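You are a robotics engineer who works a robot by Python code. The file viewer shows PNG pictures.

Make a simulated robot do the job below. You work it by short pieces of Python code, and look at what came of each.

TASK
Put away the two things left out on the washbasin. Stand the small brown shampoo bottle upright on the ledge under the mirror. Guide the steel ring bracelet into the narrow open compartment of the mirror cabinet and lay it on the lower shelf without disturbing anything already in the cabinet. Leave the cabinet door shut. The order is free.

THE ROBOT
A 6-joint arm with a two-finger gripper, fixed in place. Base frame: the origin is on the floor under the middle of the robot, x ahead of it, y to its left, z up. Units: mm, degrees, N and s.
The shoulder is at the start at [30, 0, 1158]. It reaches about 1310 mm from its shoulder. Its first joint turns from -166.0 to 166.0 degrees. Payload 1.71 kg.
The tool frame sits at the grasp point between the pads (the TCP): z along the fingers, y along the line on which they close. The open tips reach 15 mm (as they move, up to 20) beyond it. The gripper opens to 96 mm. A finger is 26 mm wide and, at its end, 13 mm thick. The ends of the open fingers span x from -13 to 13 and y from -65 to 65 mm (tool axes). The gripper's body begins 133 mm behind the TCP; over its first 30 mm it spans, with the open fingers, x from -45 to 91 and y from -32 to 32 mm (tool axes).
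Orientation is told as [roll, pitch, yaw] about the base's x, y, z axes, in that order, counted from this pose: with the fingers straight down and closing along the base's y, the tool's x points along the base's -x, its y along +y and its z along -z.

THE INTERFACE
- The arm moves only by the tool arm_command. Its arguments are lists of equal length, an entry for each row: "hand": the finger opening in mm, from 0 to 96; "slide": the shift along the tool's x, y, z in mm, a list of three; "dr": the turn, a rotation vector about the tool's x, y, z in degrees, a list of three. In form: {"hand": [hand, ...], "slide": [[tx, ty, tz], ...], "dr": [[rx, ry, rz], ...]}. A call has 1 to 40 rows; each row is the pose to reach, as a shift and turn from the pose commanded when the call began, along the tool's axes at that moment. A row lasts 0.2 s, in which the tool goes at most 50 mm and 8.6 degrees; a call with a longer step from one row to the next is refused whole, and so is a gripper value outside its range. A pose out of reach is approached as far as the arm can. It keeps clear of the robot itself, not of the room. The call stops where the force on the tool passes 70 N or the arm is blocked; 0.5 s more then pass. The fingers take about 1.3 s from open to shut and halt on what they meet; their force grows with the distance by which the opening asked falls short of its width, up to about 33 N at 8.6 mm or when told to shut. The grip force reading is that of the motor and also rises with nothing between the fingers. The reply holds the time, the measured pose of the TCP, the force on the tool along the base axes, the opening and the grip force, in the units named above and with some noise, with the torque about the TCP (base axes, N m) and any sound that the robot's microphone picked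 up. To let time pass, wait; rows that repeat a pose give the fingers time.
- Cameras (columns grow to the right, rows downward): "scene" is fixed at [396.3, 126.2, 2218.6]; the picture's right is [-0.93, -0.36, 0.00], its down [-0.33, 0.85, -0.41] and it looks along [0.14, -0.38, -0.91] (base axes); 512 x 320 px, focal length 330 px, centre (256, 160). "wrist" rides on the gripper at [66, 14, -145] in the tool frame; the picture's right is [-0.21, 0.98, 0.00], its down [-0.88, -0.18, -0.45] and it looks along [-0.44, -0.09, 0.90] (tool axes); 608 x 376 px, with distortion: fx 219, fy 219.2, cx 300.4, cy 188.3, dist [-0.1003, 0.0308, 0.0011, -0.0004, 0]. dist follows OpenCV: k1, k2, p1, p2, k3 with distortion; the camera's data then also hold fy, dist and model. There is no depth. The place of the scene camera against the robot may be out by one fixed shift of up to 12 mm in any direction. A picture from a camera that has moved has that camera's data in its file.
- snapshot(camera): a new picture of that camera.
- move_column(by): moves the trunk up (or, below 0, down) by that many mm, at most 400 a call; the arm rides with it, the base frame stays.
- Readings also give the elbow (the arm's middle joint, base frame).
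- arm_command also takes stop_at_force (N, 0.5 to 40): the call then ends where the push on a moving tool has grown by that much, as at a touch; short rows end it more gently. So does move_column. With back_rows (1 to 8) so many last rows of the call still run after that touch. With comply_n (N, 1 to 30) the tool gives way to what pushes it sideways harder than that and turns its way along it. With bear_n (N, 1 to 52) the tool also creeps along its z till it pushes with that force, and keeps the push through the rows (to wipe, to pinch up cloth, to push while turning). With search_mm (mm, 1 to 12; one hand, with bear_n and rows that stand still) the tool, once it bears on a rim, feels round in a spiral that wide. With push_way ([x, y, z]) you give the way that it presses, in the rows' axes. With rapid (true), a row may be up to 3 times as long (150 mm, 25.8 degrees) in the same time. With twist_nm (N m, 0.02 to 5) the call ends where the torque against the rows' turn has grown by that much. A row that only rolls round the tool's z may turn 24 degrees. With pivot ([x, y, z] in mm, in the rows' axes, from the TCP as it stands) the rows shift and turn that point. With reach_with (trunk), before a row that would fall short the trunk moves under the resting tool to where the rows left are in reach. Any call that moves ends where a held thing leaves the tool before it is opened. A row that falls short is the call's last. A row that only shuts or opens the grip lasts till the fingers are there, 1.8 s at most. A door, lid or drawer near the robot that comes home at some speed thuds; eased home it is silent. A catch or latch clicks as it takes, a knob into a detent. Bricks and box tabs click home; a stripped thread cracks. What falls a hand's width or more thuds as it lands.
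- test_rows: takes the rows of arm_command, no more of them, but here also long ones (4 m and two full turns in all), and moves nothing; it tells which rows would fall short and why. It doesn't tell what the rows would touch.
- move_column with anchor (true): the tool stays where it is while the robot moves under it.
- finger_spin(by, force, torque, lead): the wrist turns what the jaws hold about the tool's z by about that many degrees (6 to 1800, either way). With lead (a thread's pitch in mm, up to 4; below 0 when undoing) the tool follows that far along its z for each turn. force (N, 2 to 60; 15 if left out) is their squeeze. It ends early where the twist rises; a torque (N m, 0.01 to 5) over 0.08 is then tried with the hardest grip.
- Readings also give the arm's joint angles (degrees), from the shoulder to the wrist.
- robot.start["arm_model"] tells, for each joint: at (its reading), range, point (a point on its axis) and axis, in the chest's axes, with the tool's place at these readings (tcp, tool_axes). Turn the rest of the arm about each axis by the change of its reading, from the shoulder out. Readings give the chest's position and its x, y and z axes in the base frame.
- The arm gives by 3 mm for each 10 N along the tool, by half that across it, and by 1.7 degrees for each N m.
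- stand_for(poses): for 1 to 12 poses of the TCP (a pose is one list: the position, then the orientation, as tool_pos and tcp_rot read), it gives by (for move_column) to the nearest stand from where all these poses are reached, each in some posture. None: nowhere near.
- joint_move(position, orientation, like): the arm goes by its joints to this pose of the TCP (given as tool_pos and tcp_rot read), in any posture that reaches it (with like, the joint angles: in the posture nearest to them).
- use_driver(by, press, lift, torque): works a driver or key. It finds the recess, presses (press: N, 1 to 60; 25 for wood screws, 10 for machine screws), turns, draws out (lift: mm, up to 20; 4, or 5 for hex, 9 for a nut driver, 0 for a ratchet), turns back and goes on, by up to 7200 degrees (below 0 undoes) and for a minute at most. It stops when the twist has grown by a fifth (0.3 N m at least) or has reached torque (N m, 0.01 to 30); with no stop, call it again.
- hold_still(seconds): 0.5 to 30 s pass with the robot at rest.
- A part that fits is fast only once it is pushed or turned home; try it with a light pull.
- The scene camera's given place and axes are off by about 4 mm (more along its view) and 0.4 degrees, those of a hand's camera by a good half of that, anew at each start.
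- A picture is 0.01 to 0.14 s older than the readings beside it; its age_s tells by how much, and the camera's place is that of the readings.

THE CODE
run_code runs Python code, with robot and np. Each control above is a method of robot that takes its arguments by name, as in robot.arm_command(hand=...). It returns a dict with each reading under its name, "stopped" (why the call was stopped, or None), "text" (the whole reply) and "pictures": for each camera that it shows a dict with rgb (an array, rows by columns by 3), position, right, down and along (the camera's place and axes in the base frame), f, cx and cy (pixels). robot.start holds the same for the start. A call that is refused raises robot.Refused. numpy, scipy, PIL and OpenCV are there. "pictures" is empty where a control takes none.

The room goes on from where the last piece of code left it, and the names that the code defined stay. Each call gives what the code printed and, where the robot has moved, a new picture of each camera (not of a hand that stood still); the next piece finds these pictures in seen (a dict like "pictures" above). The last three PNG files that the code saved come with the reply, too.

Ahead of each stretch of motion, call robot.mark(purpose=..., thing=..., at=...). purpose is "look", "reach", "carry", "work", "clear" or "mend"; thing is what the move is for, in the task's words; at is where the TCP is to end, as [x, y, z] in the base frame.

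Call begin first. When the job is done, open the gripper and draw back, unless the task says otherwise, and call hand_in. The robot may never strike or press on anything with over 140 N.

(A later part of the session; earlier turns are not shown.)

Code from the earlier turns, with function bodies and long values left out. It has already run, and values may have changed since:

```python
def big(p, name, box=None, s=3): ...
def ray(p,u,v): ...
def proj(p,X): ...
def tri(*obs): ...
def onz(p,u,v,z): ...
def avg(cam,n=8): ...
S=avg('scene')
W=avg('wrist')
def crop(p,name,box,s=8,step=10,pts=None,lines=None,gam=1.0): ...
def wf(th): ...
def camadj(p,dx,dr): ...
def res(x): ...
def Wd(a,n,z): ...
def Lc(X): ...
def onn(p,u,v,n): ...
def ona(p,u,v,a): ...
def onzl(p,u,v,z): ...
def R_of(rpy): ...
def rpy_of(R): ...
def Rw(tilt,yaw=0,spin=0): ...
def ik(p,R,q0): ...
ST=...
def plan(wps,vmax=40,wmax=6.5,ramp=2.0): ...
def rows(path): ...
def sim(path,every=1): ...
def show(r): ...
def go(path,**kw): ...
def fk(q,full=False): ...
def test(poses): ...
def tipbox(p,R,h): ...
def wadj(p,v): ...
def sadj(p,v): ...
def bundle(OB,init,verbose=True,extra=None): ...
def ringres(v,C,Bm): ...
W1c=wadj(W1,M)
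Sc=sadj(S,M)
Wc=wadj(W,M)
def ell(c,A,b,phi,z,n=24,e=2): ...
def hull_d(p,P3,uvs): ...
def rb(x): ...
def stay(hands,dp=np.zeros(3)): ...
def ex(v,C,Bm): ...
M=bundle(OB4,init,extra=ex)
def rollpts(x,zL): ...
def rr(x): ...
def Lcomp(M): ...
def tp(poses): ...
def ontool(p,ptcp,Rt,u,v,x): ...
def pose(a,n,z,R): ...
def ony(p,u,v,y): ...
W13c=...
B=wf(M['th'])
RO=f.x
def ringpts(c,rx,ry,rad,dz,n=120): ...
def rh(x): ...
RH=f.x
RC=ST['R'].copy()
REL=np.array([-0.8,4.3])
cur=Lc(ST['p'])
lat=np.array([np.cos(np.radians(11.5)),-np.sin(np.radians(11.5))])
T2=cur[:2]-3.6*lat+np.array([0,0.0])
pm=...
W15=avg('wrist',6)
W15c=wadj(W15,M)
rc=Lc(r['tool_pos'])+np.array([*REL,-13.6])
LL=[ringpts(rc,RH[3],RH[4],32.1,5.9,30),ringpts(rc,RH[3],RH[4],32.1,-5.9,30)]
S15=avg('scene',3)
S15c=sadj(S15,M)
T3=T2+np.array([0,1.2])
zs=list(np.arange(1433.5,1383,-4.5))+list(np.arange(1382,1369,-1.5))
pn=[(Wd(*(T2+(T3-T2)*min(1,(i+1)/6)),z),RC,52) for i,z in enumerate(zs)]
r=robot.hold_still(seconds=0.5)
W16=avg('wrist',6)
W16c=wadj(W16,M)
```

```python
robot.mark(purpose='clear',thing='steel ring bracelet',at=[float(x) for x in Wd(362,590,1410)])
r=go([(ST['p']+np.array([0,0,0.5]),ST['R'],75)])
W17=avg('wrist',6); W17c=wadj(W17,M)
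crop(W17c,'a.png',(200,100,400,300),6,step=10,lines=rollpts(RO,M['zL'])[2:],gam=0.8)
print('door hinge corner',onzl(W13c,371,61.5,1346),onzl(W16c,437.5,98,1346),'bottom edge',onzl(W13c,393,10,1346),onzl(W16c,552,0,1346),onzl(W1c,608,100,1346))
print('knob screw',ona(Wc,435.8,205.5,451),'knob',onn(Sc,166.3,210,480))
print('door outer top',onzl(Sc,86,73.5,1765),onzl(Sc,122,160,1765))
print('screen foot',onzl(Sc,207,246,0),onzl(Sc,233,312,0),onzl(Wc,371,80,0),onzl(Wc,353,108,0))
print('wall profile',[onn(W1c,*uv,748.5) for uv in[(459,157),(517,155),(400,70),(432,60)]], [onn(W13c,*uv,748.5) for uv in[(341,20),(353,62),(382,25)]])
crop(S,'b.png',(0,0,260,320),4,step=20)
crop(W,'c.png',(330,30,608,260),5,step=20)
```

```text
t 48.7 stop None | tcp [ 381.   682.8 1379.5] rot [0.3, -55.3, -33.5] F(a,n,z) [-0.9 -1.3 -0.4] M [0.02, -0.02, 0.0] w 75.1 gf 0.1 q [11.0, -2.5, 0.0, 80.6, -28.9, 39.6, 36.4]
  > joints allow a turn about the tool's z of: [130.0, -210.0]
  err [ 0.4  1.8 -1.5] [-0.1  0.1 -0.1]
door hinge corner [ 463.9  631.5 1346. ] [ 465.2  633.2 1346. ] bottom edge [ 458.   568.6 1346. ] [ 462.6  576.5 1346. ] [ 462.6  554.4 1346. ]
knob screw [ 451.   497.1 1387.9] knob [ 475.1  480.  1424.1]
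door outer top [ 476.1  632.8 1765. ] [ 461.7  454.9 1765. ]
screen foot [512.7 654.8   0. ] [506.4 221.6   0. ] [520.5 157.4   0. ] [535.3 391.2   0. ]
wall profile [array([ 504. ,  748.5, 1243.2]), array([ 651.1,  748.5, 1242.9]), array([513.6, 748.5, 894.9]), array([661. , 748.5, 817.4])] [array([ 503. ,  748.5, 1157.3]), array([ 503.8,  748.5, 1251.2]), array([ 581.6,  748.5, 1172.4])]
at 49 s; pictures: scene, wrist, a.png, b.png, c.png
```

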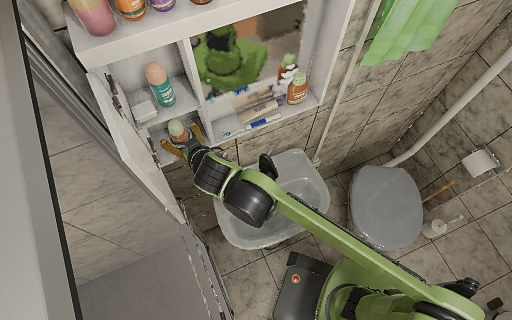

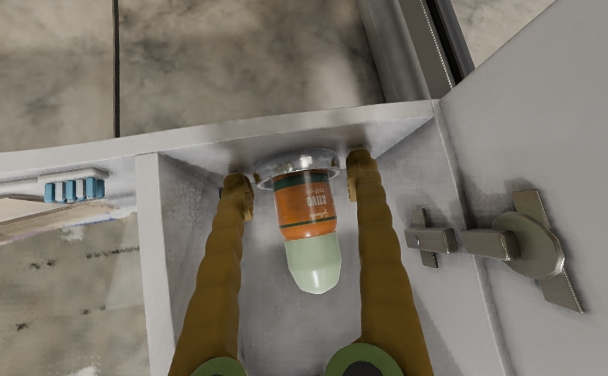

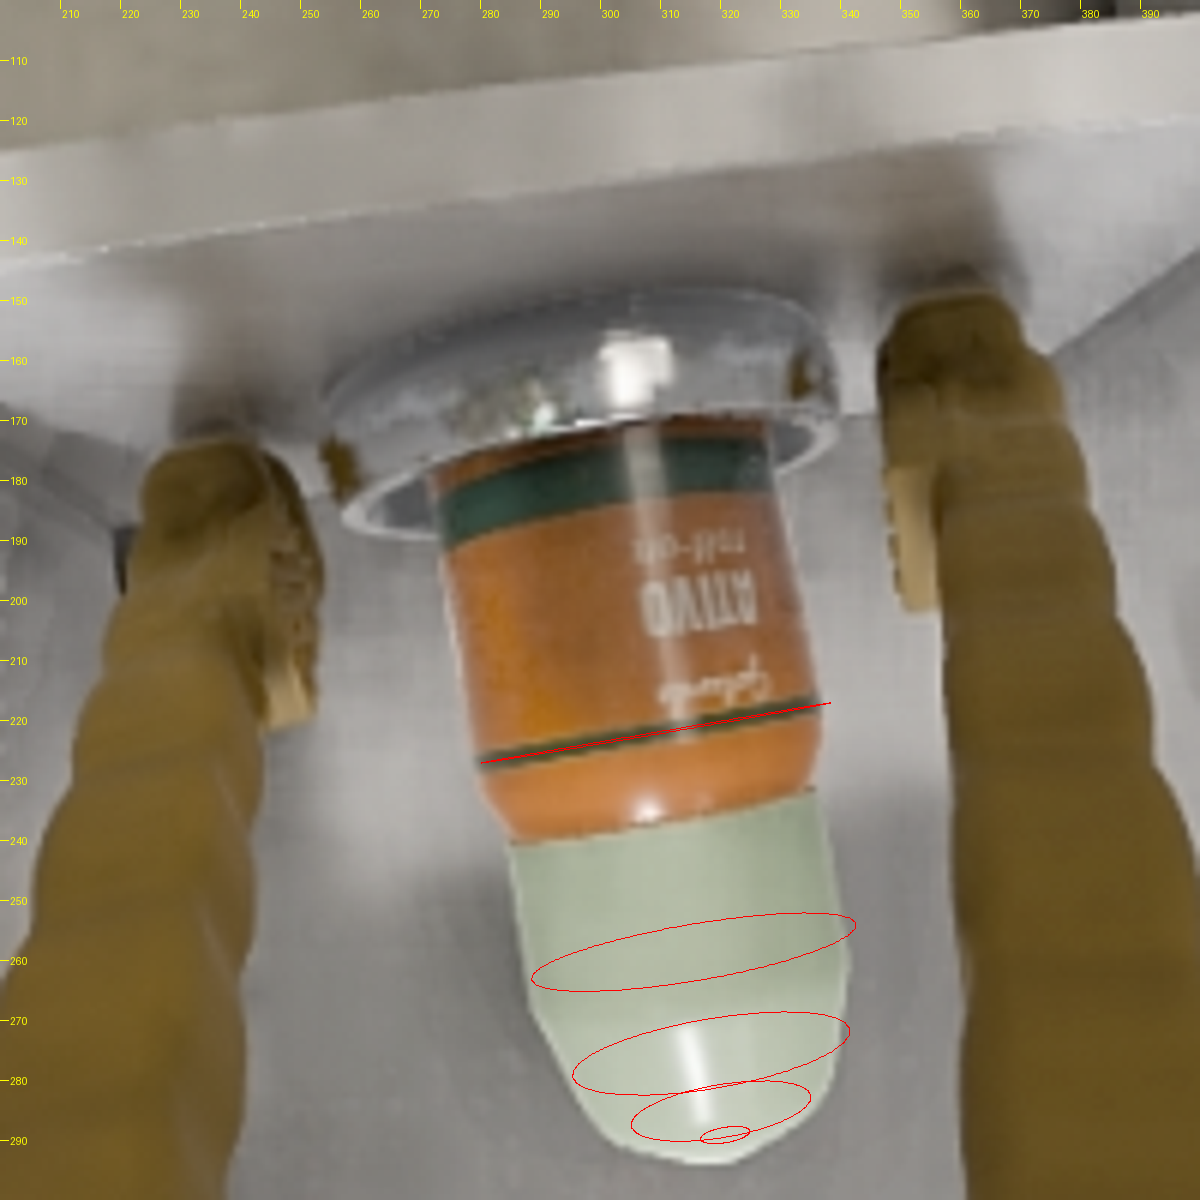

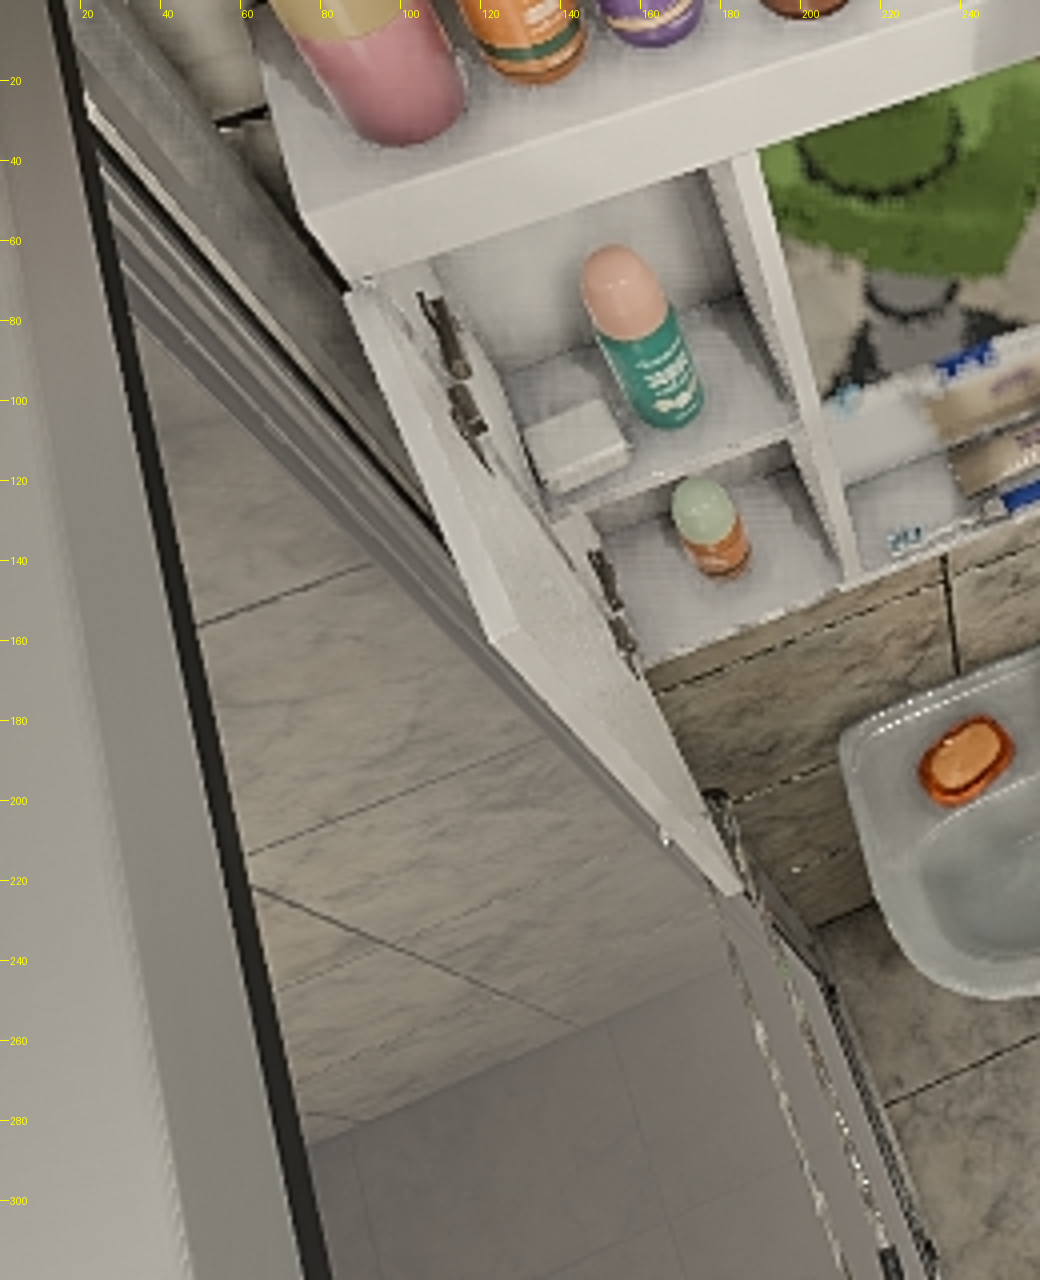

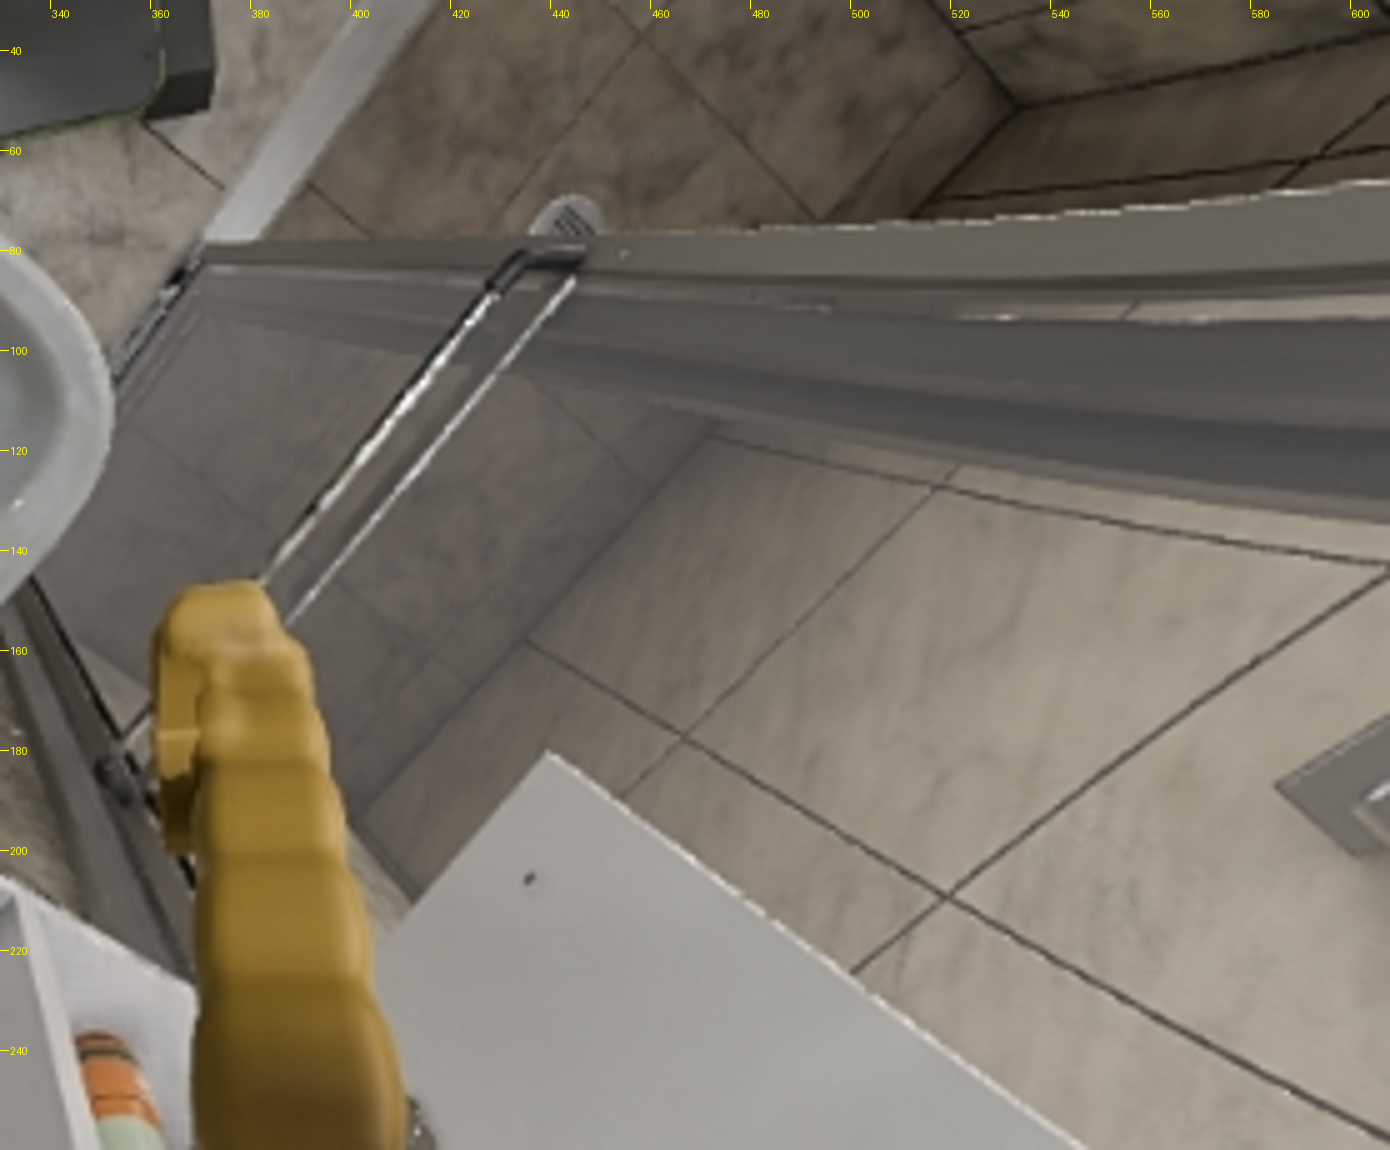

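```python
H=np.array([468.,626.]); SM=171; TD=38; WD=62; ZD=1480
def finger(side,w):
    P=[]
    for z,xh,yi,yo in ((17,8,2,11),(12,12.5,1.5,15),(0,13,0.5,16),(-15,13,0,16),(-40,9,-1,14),(-70,9,-8,7),(-100,9,-13,2)):
        for x in(-xh,xh):
            for y in(yi,yo): P.append((x,side*(w/2+y),z))
    return np.array(P)
def door_pose(phi,yaw,gap=0,s=147):
    R=Rw(TD,yaw); f=np.radians(phi); d=np.array([-np.cos(f),-np.sin(f)]); m=np.array([np.sin(f),-np.cos(f)])
    Q=(finger(1,WD)@R.T@B)[:,:2]
    c=Q[:8].mean(0)
    along=s-c@d
    on=Q@d+along<SM+2
    off=6.5+gap-(Q[on]@m).min()
    p=H+along*d+off*m
    Q2=(finger(-1,WD)@R.T@B)[:,:2]+p-H
    ss=Q2@d; mm=Q2@m
    clr=np.min(np.hypot(np.maximum(ss-SM,0),np.maximum(np.abs(mm)-6.5,0)))
    return p,R,clr,(Q+p)[:,0].max()
for phi in (85.5,75,60,45,30,15,5,0):
    p,R,clr,amax=door_pose(phi,8); print(phi,p,'right finger clr',round(clr),'left max a',round(amax))
p0,RD,_,_=door_pose(85.5,8,gap=7); print(p0)
g=Lc(ST['p'])
out=[(g[0]-6,g[1]-28,g[2]+9,RC,75),(368,590,1412,RC,75),(378,480,1455,Rw(TD+2,8),66),(400,432,1475,Rw(TD,8),WD),(p0[0]-4,425,ZD,RD,WD)]
po=plan(out,vmax=30)
for w in po:
    tb=tipbox(*w); print(Lc(w[0]),'left finger max a',round(tb[:,0].max()),'n',round(tb[4:8,1].max()),round(tb[12:,1].max()))
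sw=[(Wd(*door_pose(phi,8)[0],ZD),RD,WD) for phi in (85.5,70,55,40,25,10,-2)]
print(robot.test_rows(**rows(po+[(Wd(*p0,ZD),RD,WD)]+sw))['text'])
```

```text
85.5 [433.6 474.7] right finger clr 44 left max a 482
75 [403.7 477. ] right finger clr 45 left max a 452
60 [368.3 487.7] right finger clr 41 left max a 416
45 [336.3 507.1] right finger clr 37 left max a 384
30 [309.8 534.6] right finger clr 37 left max a 358
15 [291.  568.6] right finger clr 40 left max a 339
5 [283.7 593.8] right finger clr 43 left max a 332
0 [281.8 607. ] right finger clr 45 left max a 330
[440.6 474.1]
[ 379.   674.5 1383.1] left finger max a 436 n 686 672
[ 374.8  654.7 1389.5] left finger max a 432 n 666 652
[ 371.   628.1 1398.5] left finger max a 428 n 640 625
[ 368.3  601.5 1407.8] left finger max a 426 n 613 599
[ 368.2  575.  1417.6] left finger max a 425 n 587 572
[ 369.6  548.5 1427.7] left finger max a 426 n 561 545
[ 372.   522.3 1438. ] left finger max a 427 n 536 518
[ 375.4  496.2 1448.5] left finger max a 428 n 511 492
[ 380.1  470.3 1458.9] left finger max a 432 n 485 465
[ 389.   445.4 1468.8] left finger max a 440 n 460 440
[ 408.8  428.7 1477.1] left finger max a 459 n 444 423
[ 429.6  425.2 1479.6] left finger max a 480 n 440 420
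[ 436.6  425.  1480. ] left finger max a 487 n 440 420
every row is in reach
at 49 s; pictures: scene, wrist
```

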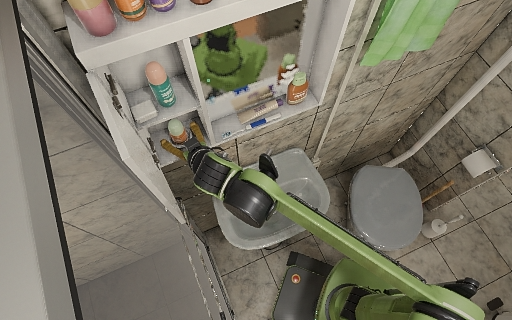

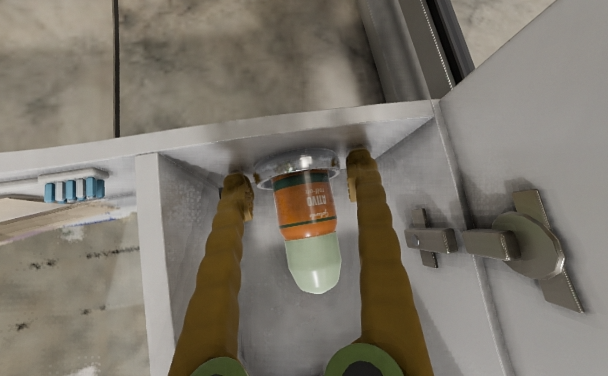

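```python
f0=finger
def finger(side,w):
    P=f0(side,w).reshape(-1,4,3); Q=[P[0],P[1]]
    for i in range(1,len(P)-1):
        for t in np.linspace(0,1,7)[1:]: Q.append(P[i]*(1-t)+P[i+1]*t)
    return np.concatenate(Q)
def yawd(phi): return 6+9*phi/85.5
p0,RD,_,amax=door_pose(85.5,15,gap=6); print(p0,amax)
pre0=p0-46*np.array([np.sin(np.radians(8)),np.cos(np.radians(8))]); print(pre0)
out=[(g[0]-6,g[1]-28,g[2]+9,RC,75),(368,590,1412,RC,75),(378,485,1455,Rw(TD+2,13),66),(400,438,1475,Rw(TD,15),WD),(pre0[0],pre0[1],ZD,RD,WD)]
po=plan(out,vmax=30)
for w in po[-6:]:
    tb=tipbox(*w); print(Lc(w[0]),'left finger max a',round(tb[:,0].max()),'n',round(tb[12:,1].max()),round(tb[8:12,1].max()))
sw=[(Wd(*door_pose(phi,yawd(phi))[0],ZD),Rw(TD,yawd(phi)),WD) for phi in (85.5,70,55,40,25,10,-2)]
t=robot.test_rows(**rows(po+[(Wd(*p0,ZD),RD,WD)]+sw))['text']; print(t)
if 'every row' in t:
    robot.mark(purpose='reach',thing='cabinet door',at=[float(x) for x in Wd(*p0,ZD)])
    r=go(po); r18=r
    W18=avg('wrist',5); W18c=wadj(W18,M); S18=avg('scene',3); S18c=sadj(S18,M)
    Ld=[[Wd(450,455,1345),Wd(450,455,1765)],[Wd(462,455,1345),Wd(462,455,1765)]]
    crop(W18c,'a.png',(130,0,470,376),3,step=20,lines=Ld)
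    crop(S18c,'b.png',(135,100,225,180),13,step=5,lines=rollpts(RO,M['zL'])[3:5])
```

```text
[442.6 478.8] 491.46093057727376
[436.2 433.2]
[ 375.4  500.5 1448.5] left finger max a 429 n 493 512
[ 380.1  475.2 1459. ] left finger max a 433 n 467 486
[ 388.8  450.8 1468.7] left finger max a 441 n 442 462
[ 408.7  435.7 1477.1] left finger max a 460 n 427 447
[ 429.2  433.4 1479.6] left finger max a 481 n 424 445
[ 436.2  433.2 1480. ] left finger max a 488 n 424 445
every row is in reach
t 52.5 stop None | tcp [ 437.6  431.9 1479.5] rot [0.1, -38.0, -30.1] F(a,n,z) [ 0.   1.1 -0.4] M [-0.03, -0.03, -0.01] w 61.4 gf 0.1 q [-10.6, -7.6, 0.0, 59.6, -27.4, 61.3, 48.0]
  > joints allow a turn about the tool's z of: [120.0, -220.0]
  err [ 1.4 -1.3 -0.5] [-0.1  0.  -0. ]
at 53 s; pictures: scene, wrist, a.png, b.png
```

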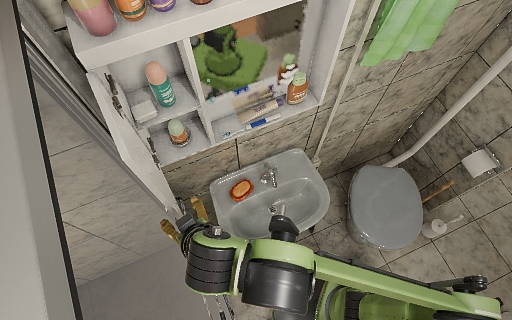

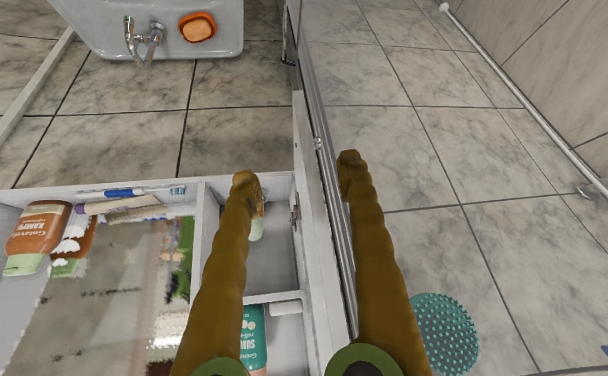

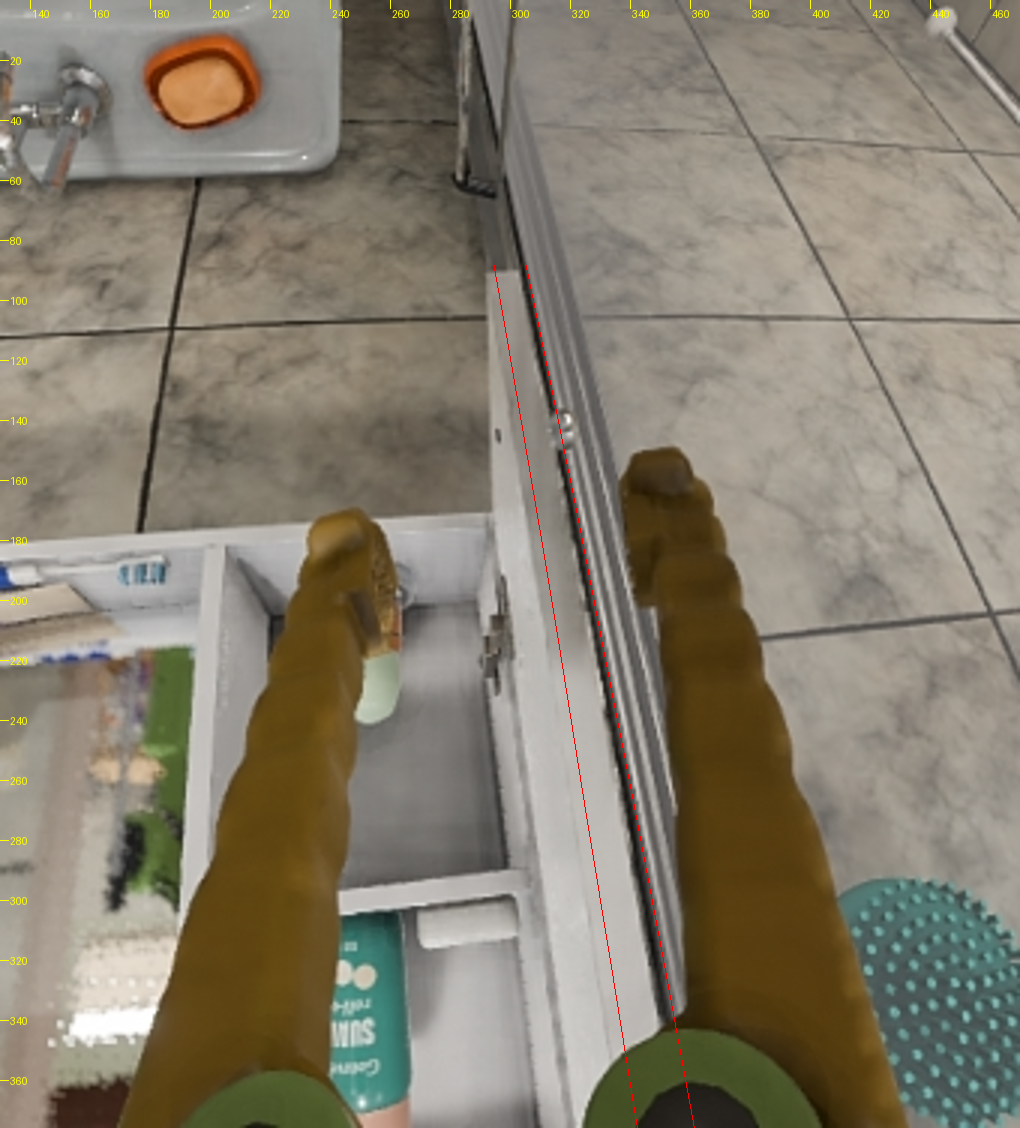

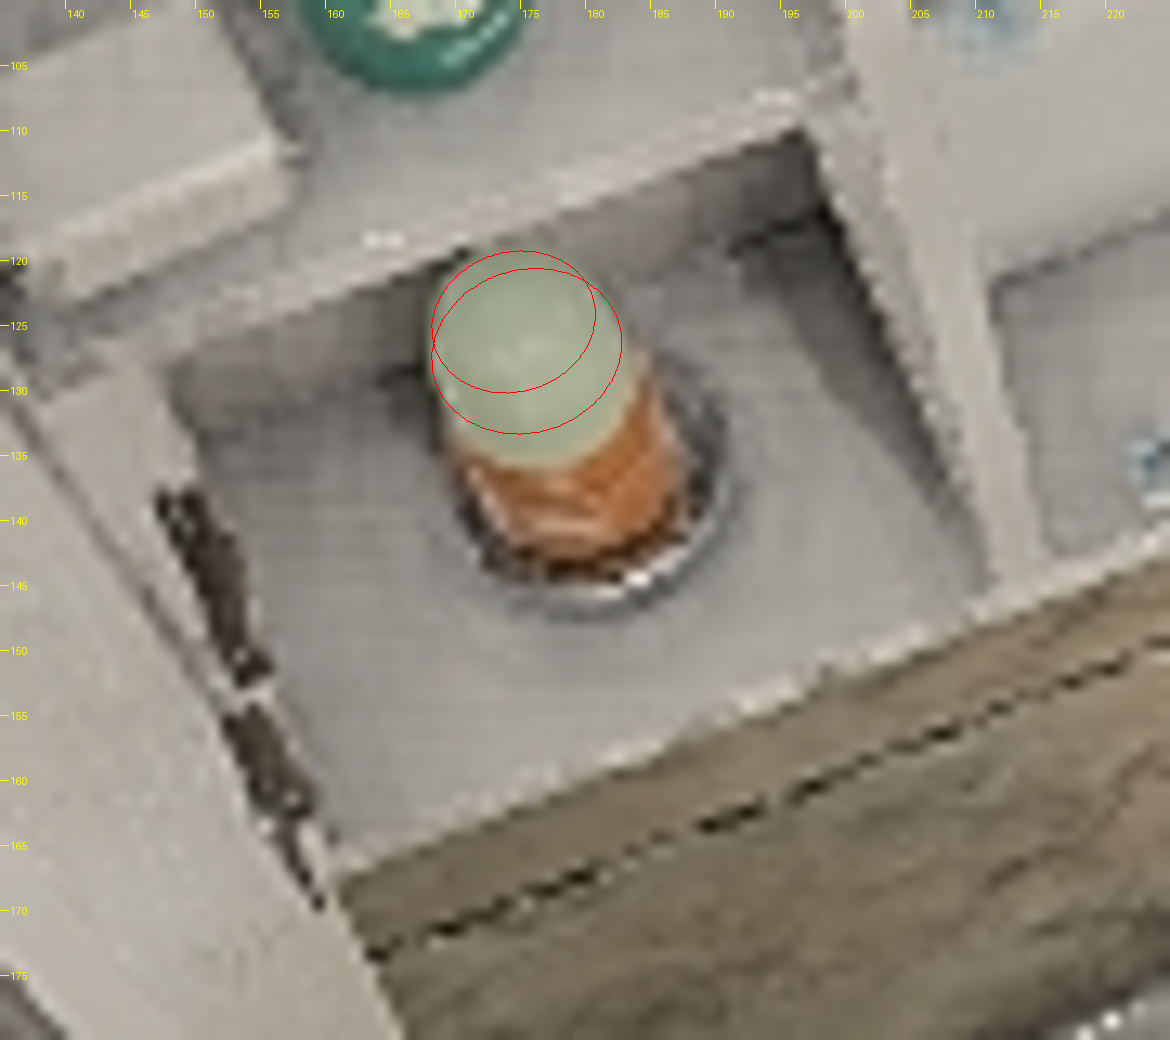

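```python
wps=[(p0[0]-5,p0[1]-10,ZD,RD,WD)]
for phi in (82,72,60,48,36,24,16,10):
    p,R,clr,_=door_pose(phi,yawd(phi)); wps.append((p[0],p[1],ZD,R,WD))
print(np.array([w[:2] for w in wps]))
ps=plan(wps,vmax=12.5,ramp=5)
t=robot.test_rows(**rows(ps))['text']; print(len(ps),t)
if 'every row' in t:
    pe_=door_pose(0,6)[0]
    robot.mark(purpose='work',thing='cabinet door',at=[float(x) for x in Wd(*pe_,ZD)])
    r=go(ps); r19=r
    W19=avg('wrist',3); W19c=wadj(W19,M); S19=avg('scene',2)
    crop(S19,'a.png',(60,20,300,230),5,step=20)
```

```text
[[437.6 468.8]
 [425.9 479. ]
 [396.  482.4]
 [367.8 490.8]
 [342.  504.8]
 [319.4 524. ]
 [301.2 547.8]
 [292.  565.9]
 [286.9 580.4]]
24 every row is in reach
t 57.7 stop None | tcp [ 289.7  583.1 1478.3] rot [-0.1, -38.0, -37.9] F(a,n,z) [-0.2 -0.2  0.4] M [-0.03, -0.01, 0.03] w 61.4 gf 0.1 q [14.5, -5.5, 0.0, 60.1, -17.2, 54.8, 29.1]
  > joints allow a turn about the tool's z of: [140.0, -200.0]
  err [ 2.9  2.7 -1.7] [-0.  -0.  -0.2]
at 58 s; pictures: scene, wrist, a.png
```

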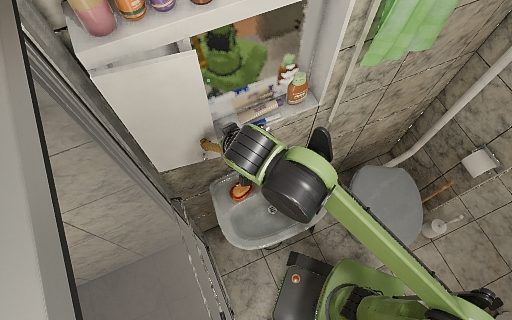

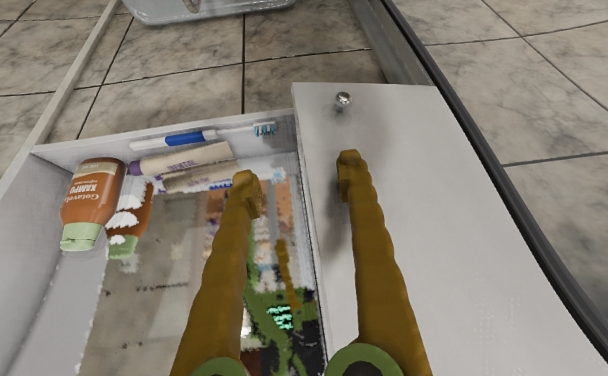

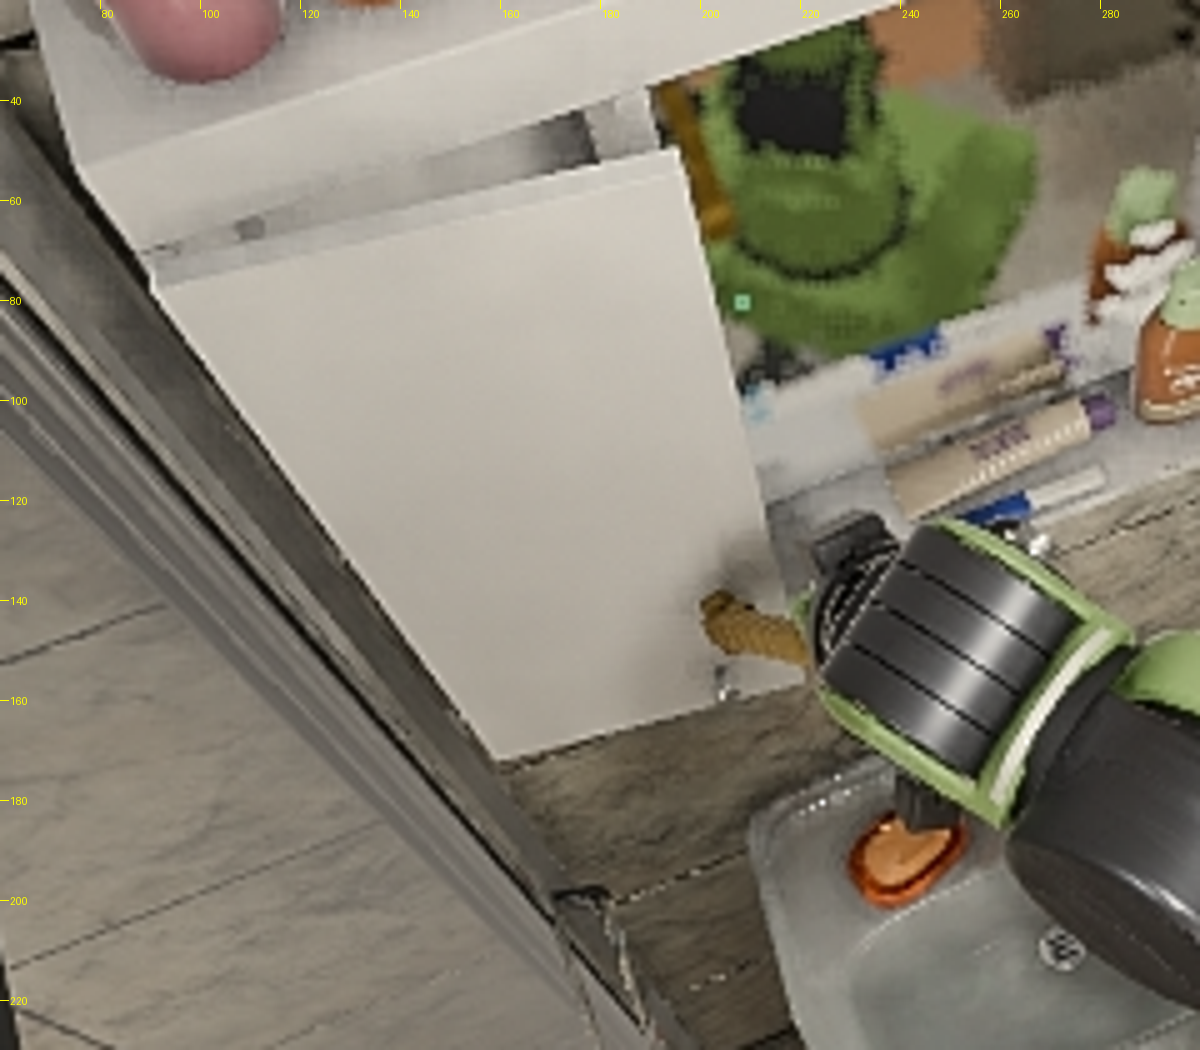

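```python
c0=Lc(ST['p'])
ns=list(np.arange(c0[1]+3.5,598,3.5))+list(np.arange(599,613,1.5))
pq=[(Wd(c0[0]-3.5*min(1,(n-c0[1])/24),n,ZD),ST['R'],WD) for n in ns]
r=go(pq,stop_at_force=5); r20=r
W20=avg('wrist',3); W20c=wadj(W20,M); S20=avg('scene',3); S20c=sadj(S20,M)
crop(S20,'a.png',(60,20,300,230),5,step=20)
crop(W20,'b.png',(200,20,500,376),3,step=20)
```

```text
t 60.1 stop stopped in row 10: the force on the tool changed by as much as was asked; the commanded pose now lies on the row's line, as far along as the tool got | tcp [ 284.2  599.7 1478. ] rot [-0.1, -38.0, -37.8] F(a,n,z) [ 0.6 -0.9 -0.3] M [-0.01, 0.0, 0.05] w 61.4 gf 0.2 q [16.3, -3.9, 0.0, 60.3, -16.0, 54.3, 26.9]
  > joints allow a turn about the tool's z of: [140.0, -200.0]
  > heard: click
  > stopped in row 10: the force on the tool changed by as much as was asked; the commanded pose now lies on the row's line, as far along as the tool got
  err [  0.8 -12.8  -2. ] [-0.1 -0.  -0.2]
at 60 s; pictures: scene, wrist, a.png, b.png
```

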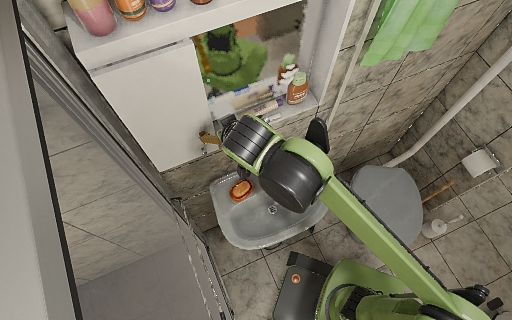

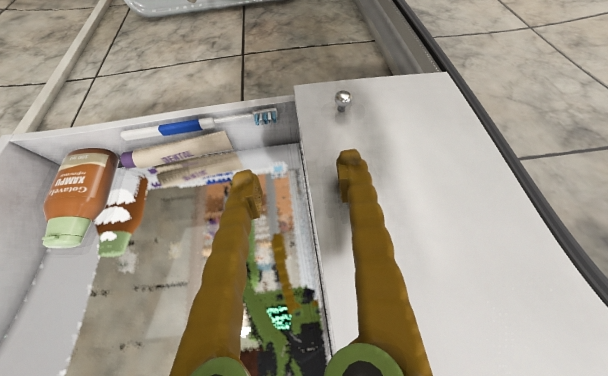

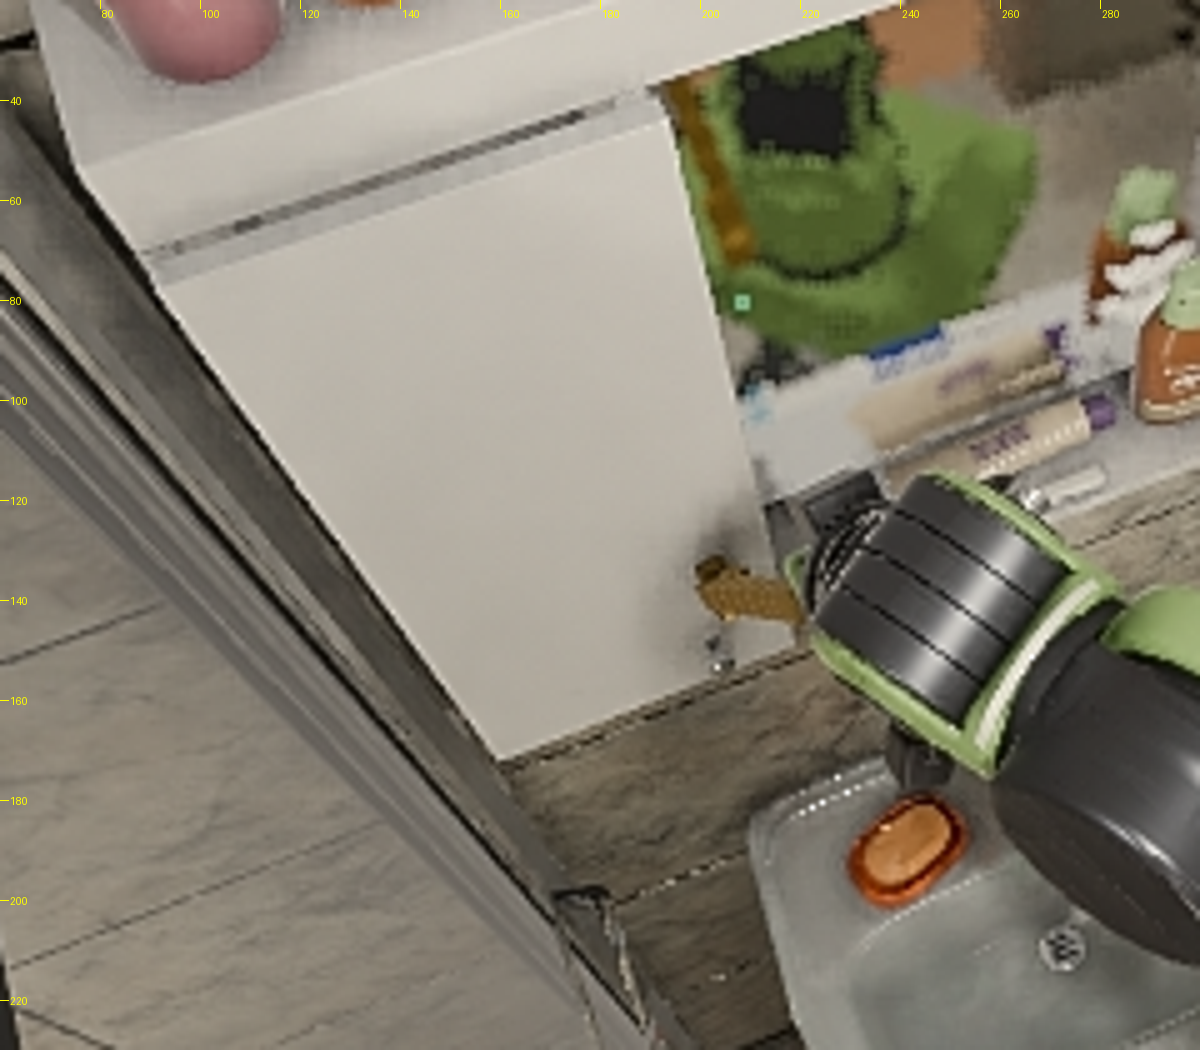

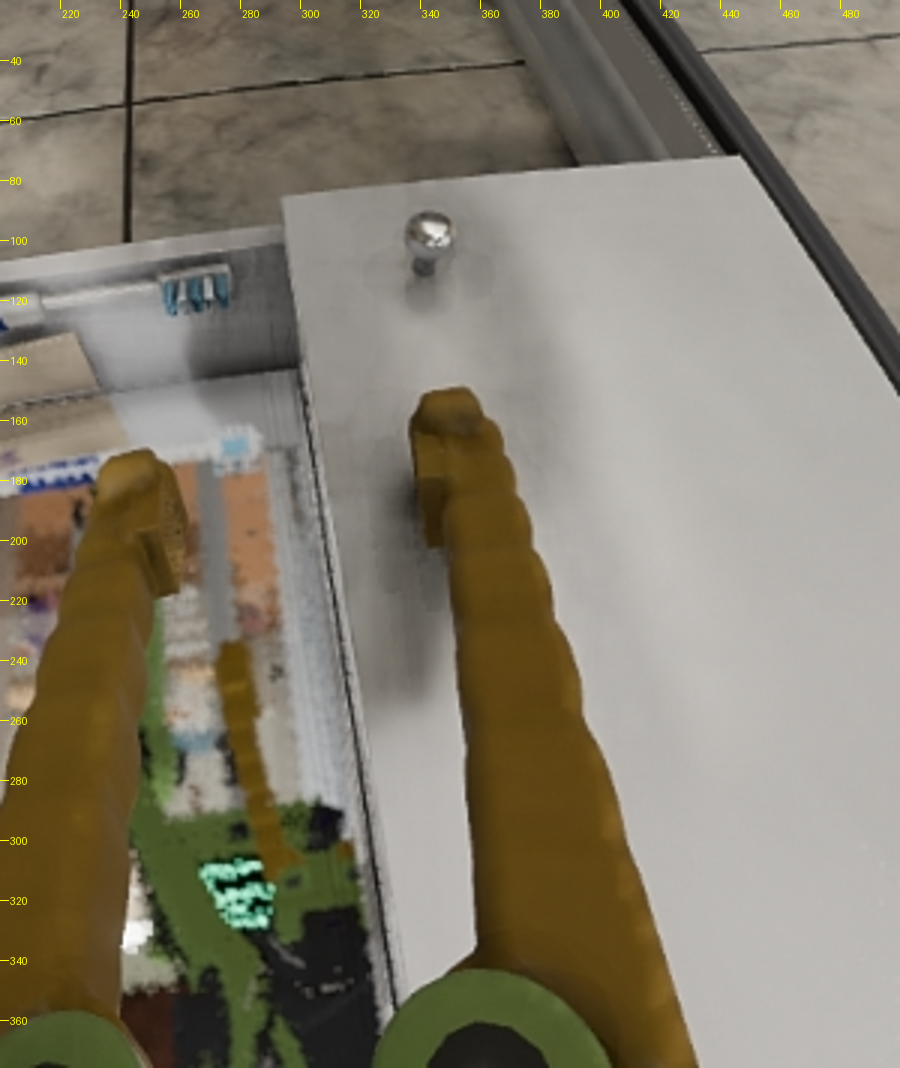

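```python
A_=onzl(W20c,294,85.5,1346); B_=onzl(W20c,446.5,71.5,1346); print(A_,B_,'door angle',np.degrees(np.arctan2(B_[1]-A_[1],B_[0]-A_[0])))
A_=onzl(S20c,193.7,43.7,1765); B_=onzl(S20c,92,77.7,1765); print(A_,B_,'door angle (scene)',np.degrees(np.arctan2(B_[1]-A_[1],B_[0]-A_[0])))
c0=Lc(ST['p'])
pr=plan([(c0[0]-4,c0[1]-35,c0[2]+15,Rw(33,9),72),(265,505,1545,Rw(15,18),96)],vmax=28)
t=robot.test_rows(**rows(pr))['text']; print(t)
if 'every row' in t:
    robot.mark(purpose='clear',thing='cabinet door',at=[float(x) for x in Wd(265,505,1545)])
    r=go(pr)
    W21=avg('wrist',3); S21=avg('scene',3)
    crop(S21,'a.png',(40,0,400,270),4,step=20)
    crop(W21,'b.png',(0,0,608,376),2,step=40)
```

```text
[ 292.7  620.2 1346. ] [ 469.5  619.1 1346. ] door angle -0.35942045816850626
[ 291.6  620.5 1765. ] [ 468.9  620.2 1765. ] door angle (scene) -0.075217868333043
every row is in reach
t 62.0 stop None | tcp [ 267.   506.9 1546.6] rot [0.2, -14.8, -27.5] F(a,n,z) [ 1.1  0.4 -0.5] M [-0.04, 0.02, 0.01] w 94.8 gf 0.0 q [18.2, 5.2, 0.0, 42.0, -2.0, 74.5, 9.6]
  > joints allow a turn about the tool's z of: [160.0, -180.0]
  err [2.  1.9 1.6] [-0.1  0.2  0.3]
at 62 s; pictures: scene, wrist, a.png, b.png
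```

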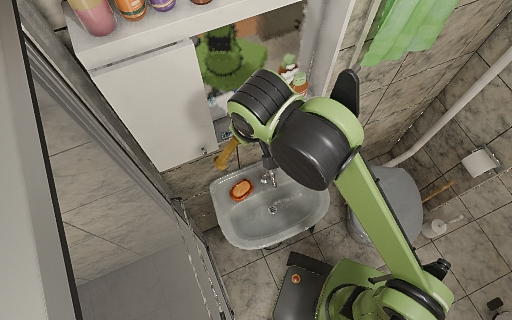

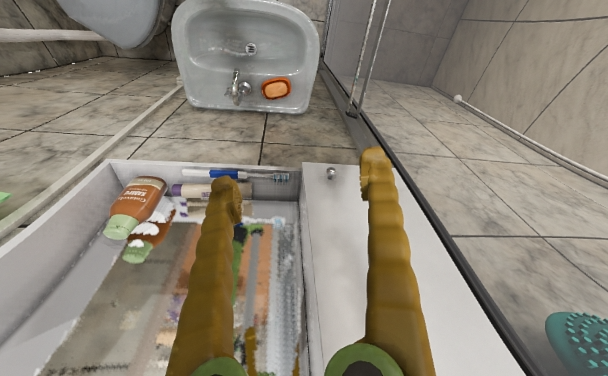

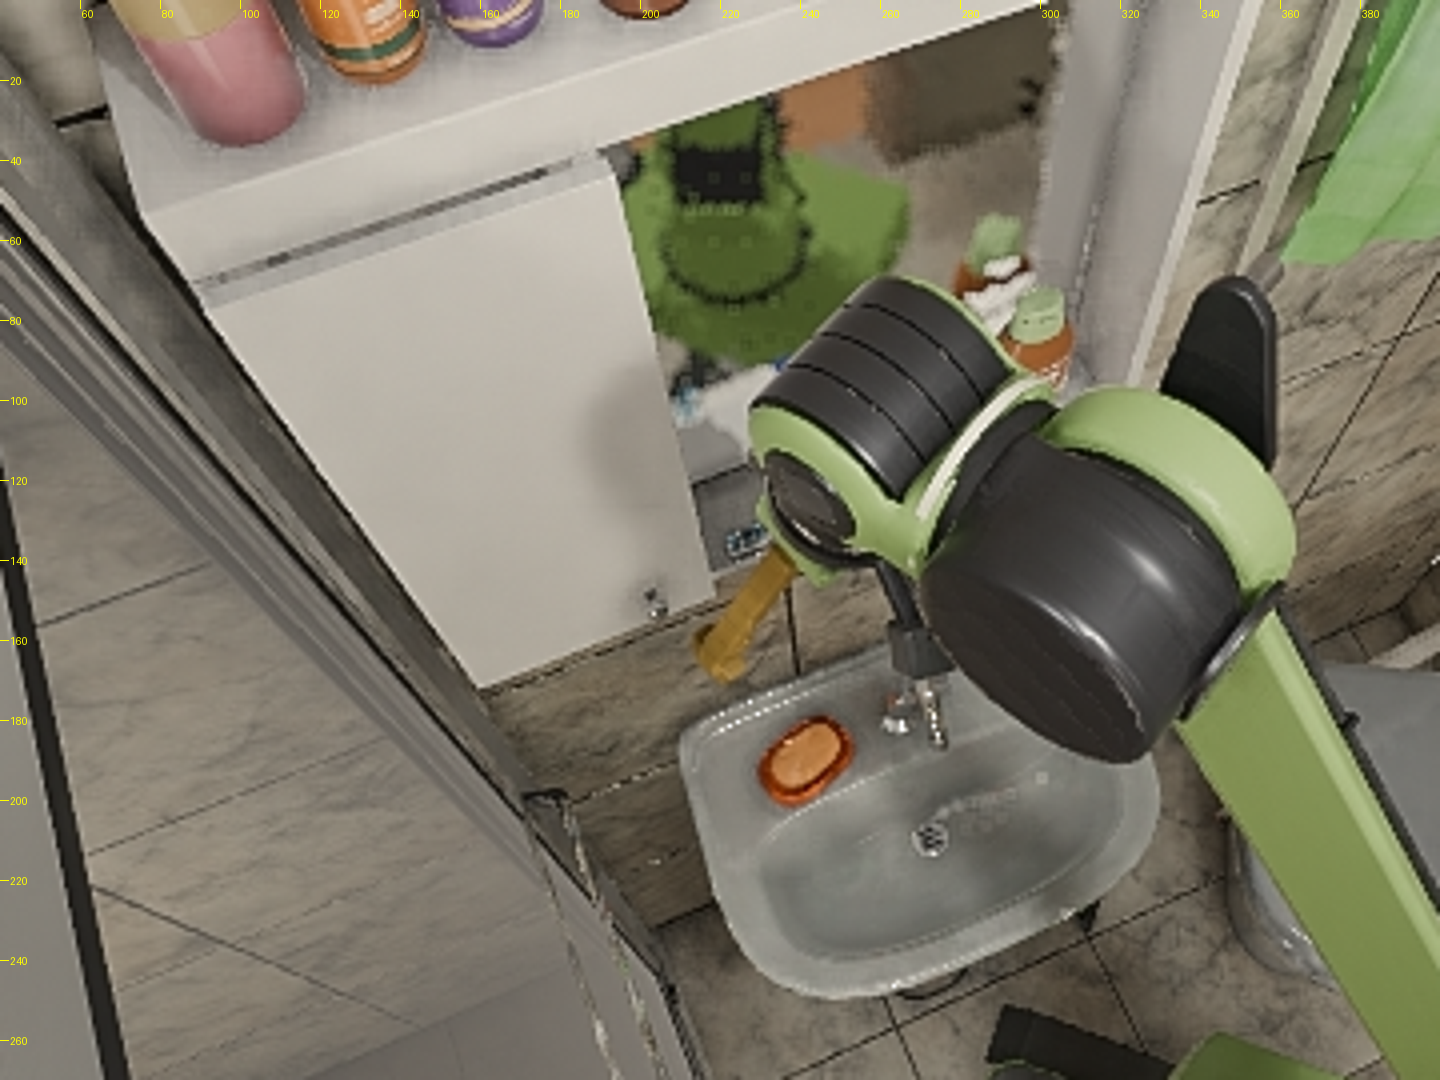

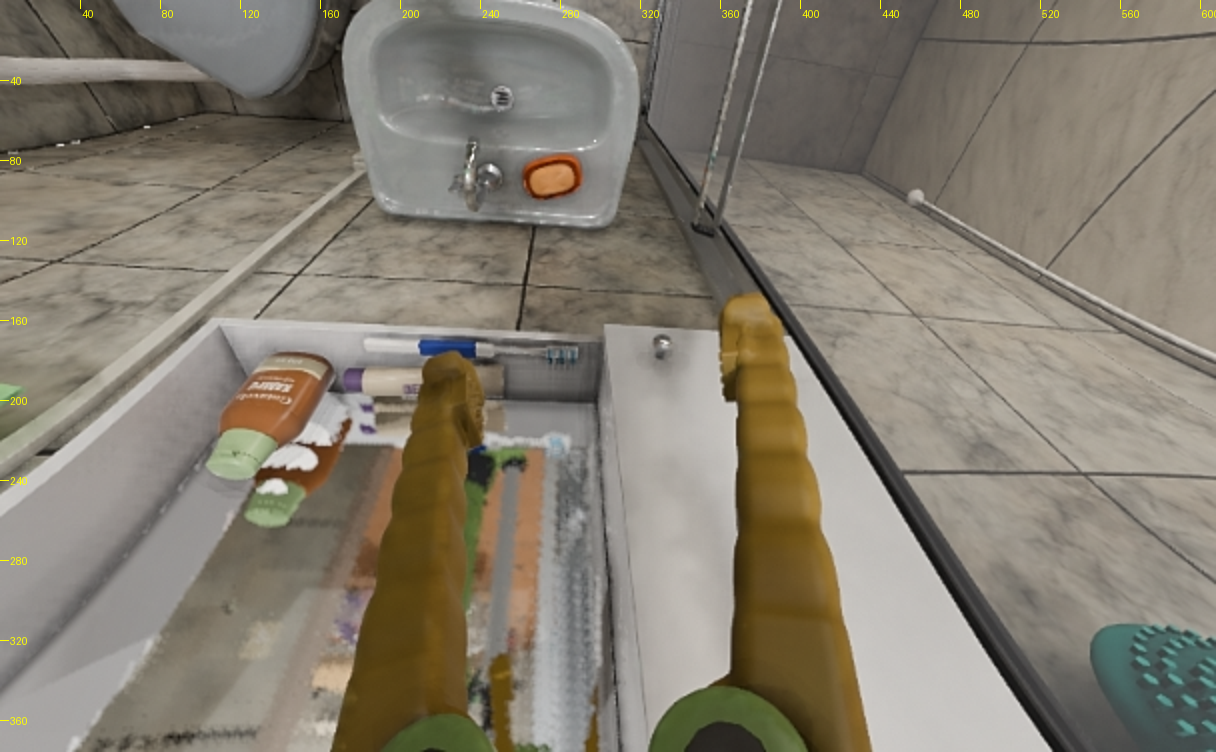

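Request:
hand_in()

```text
Handed in.
```

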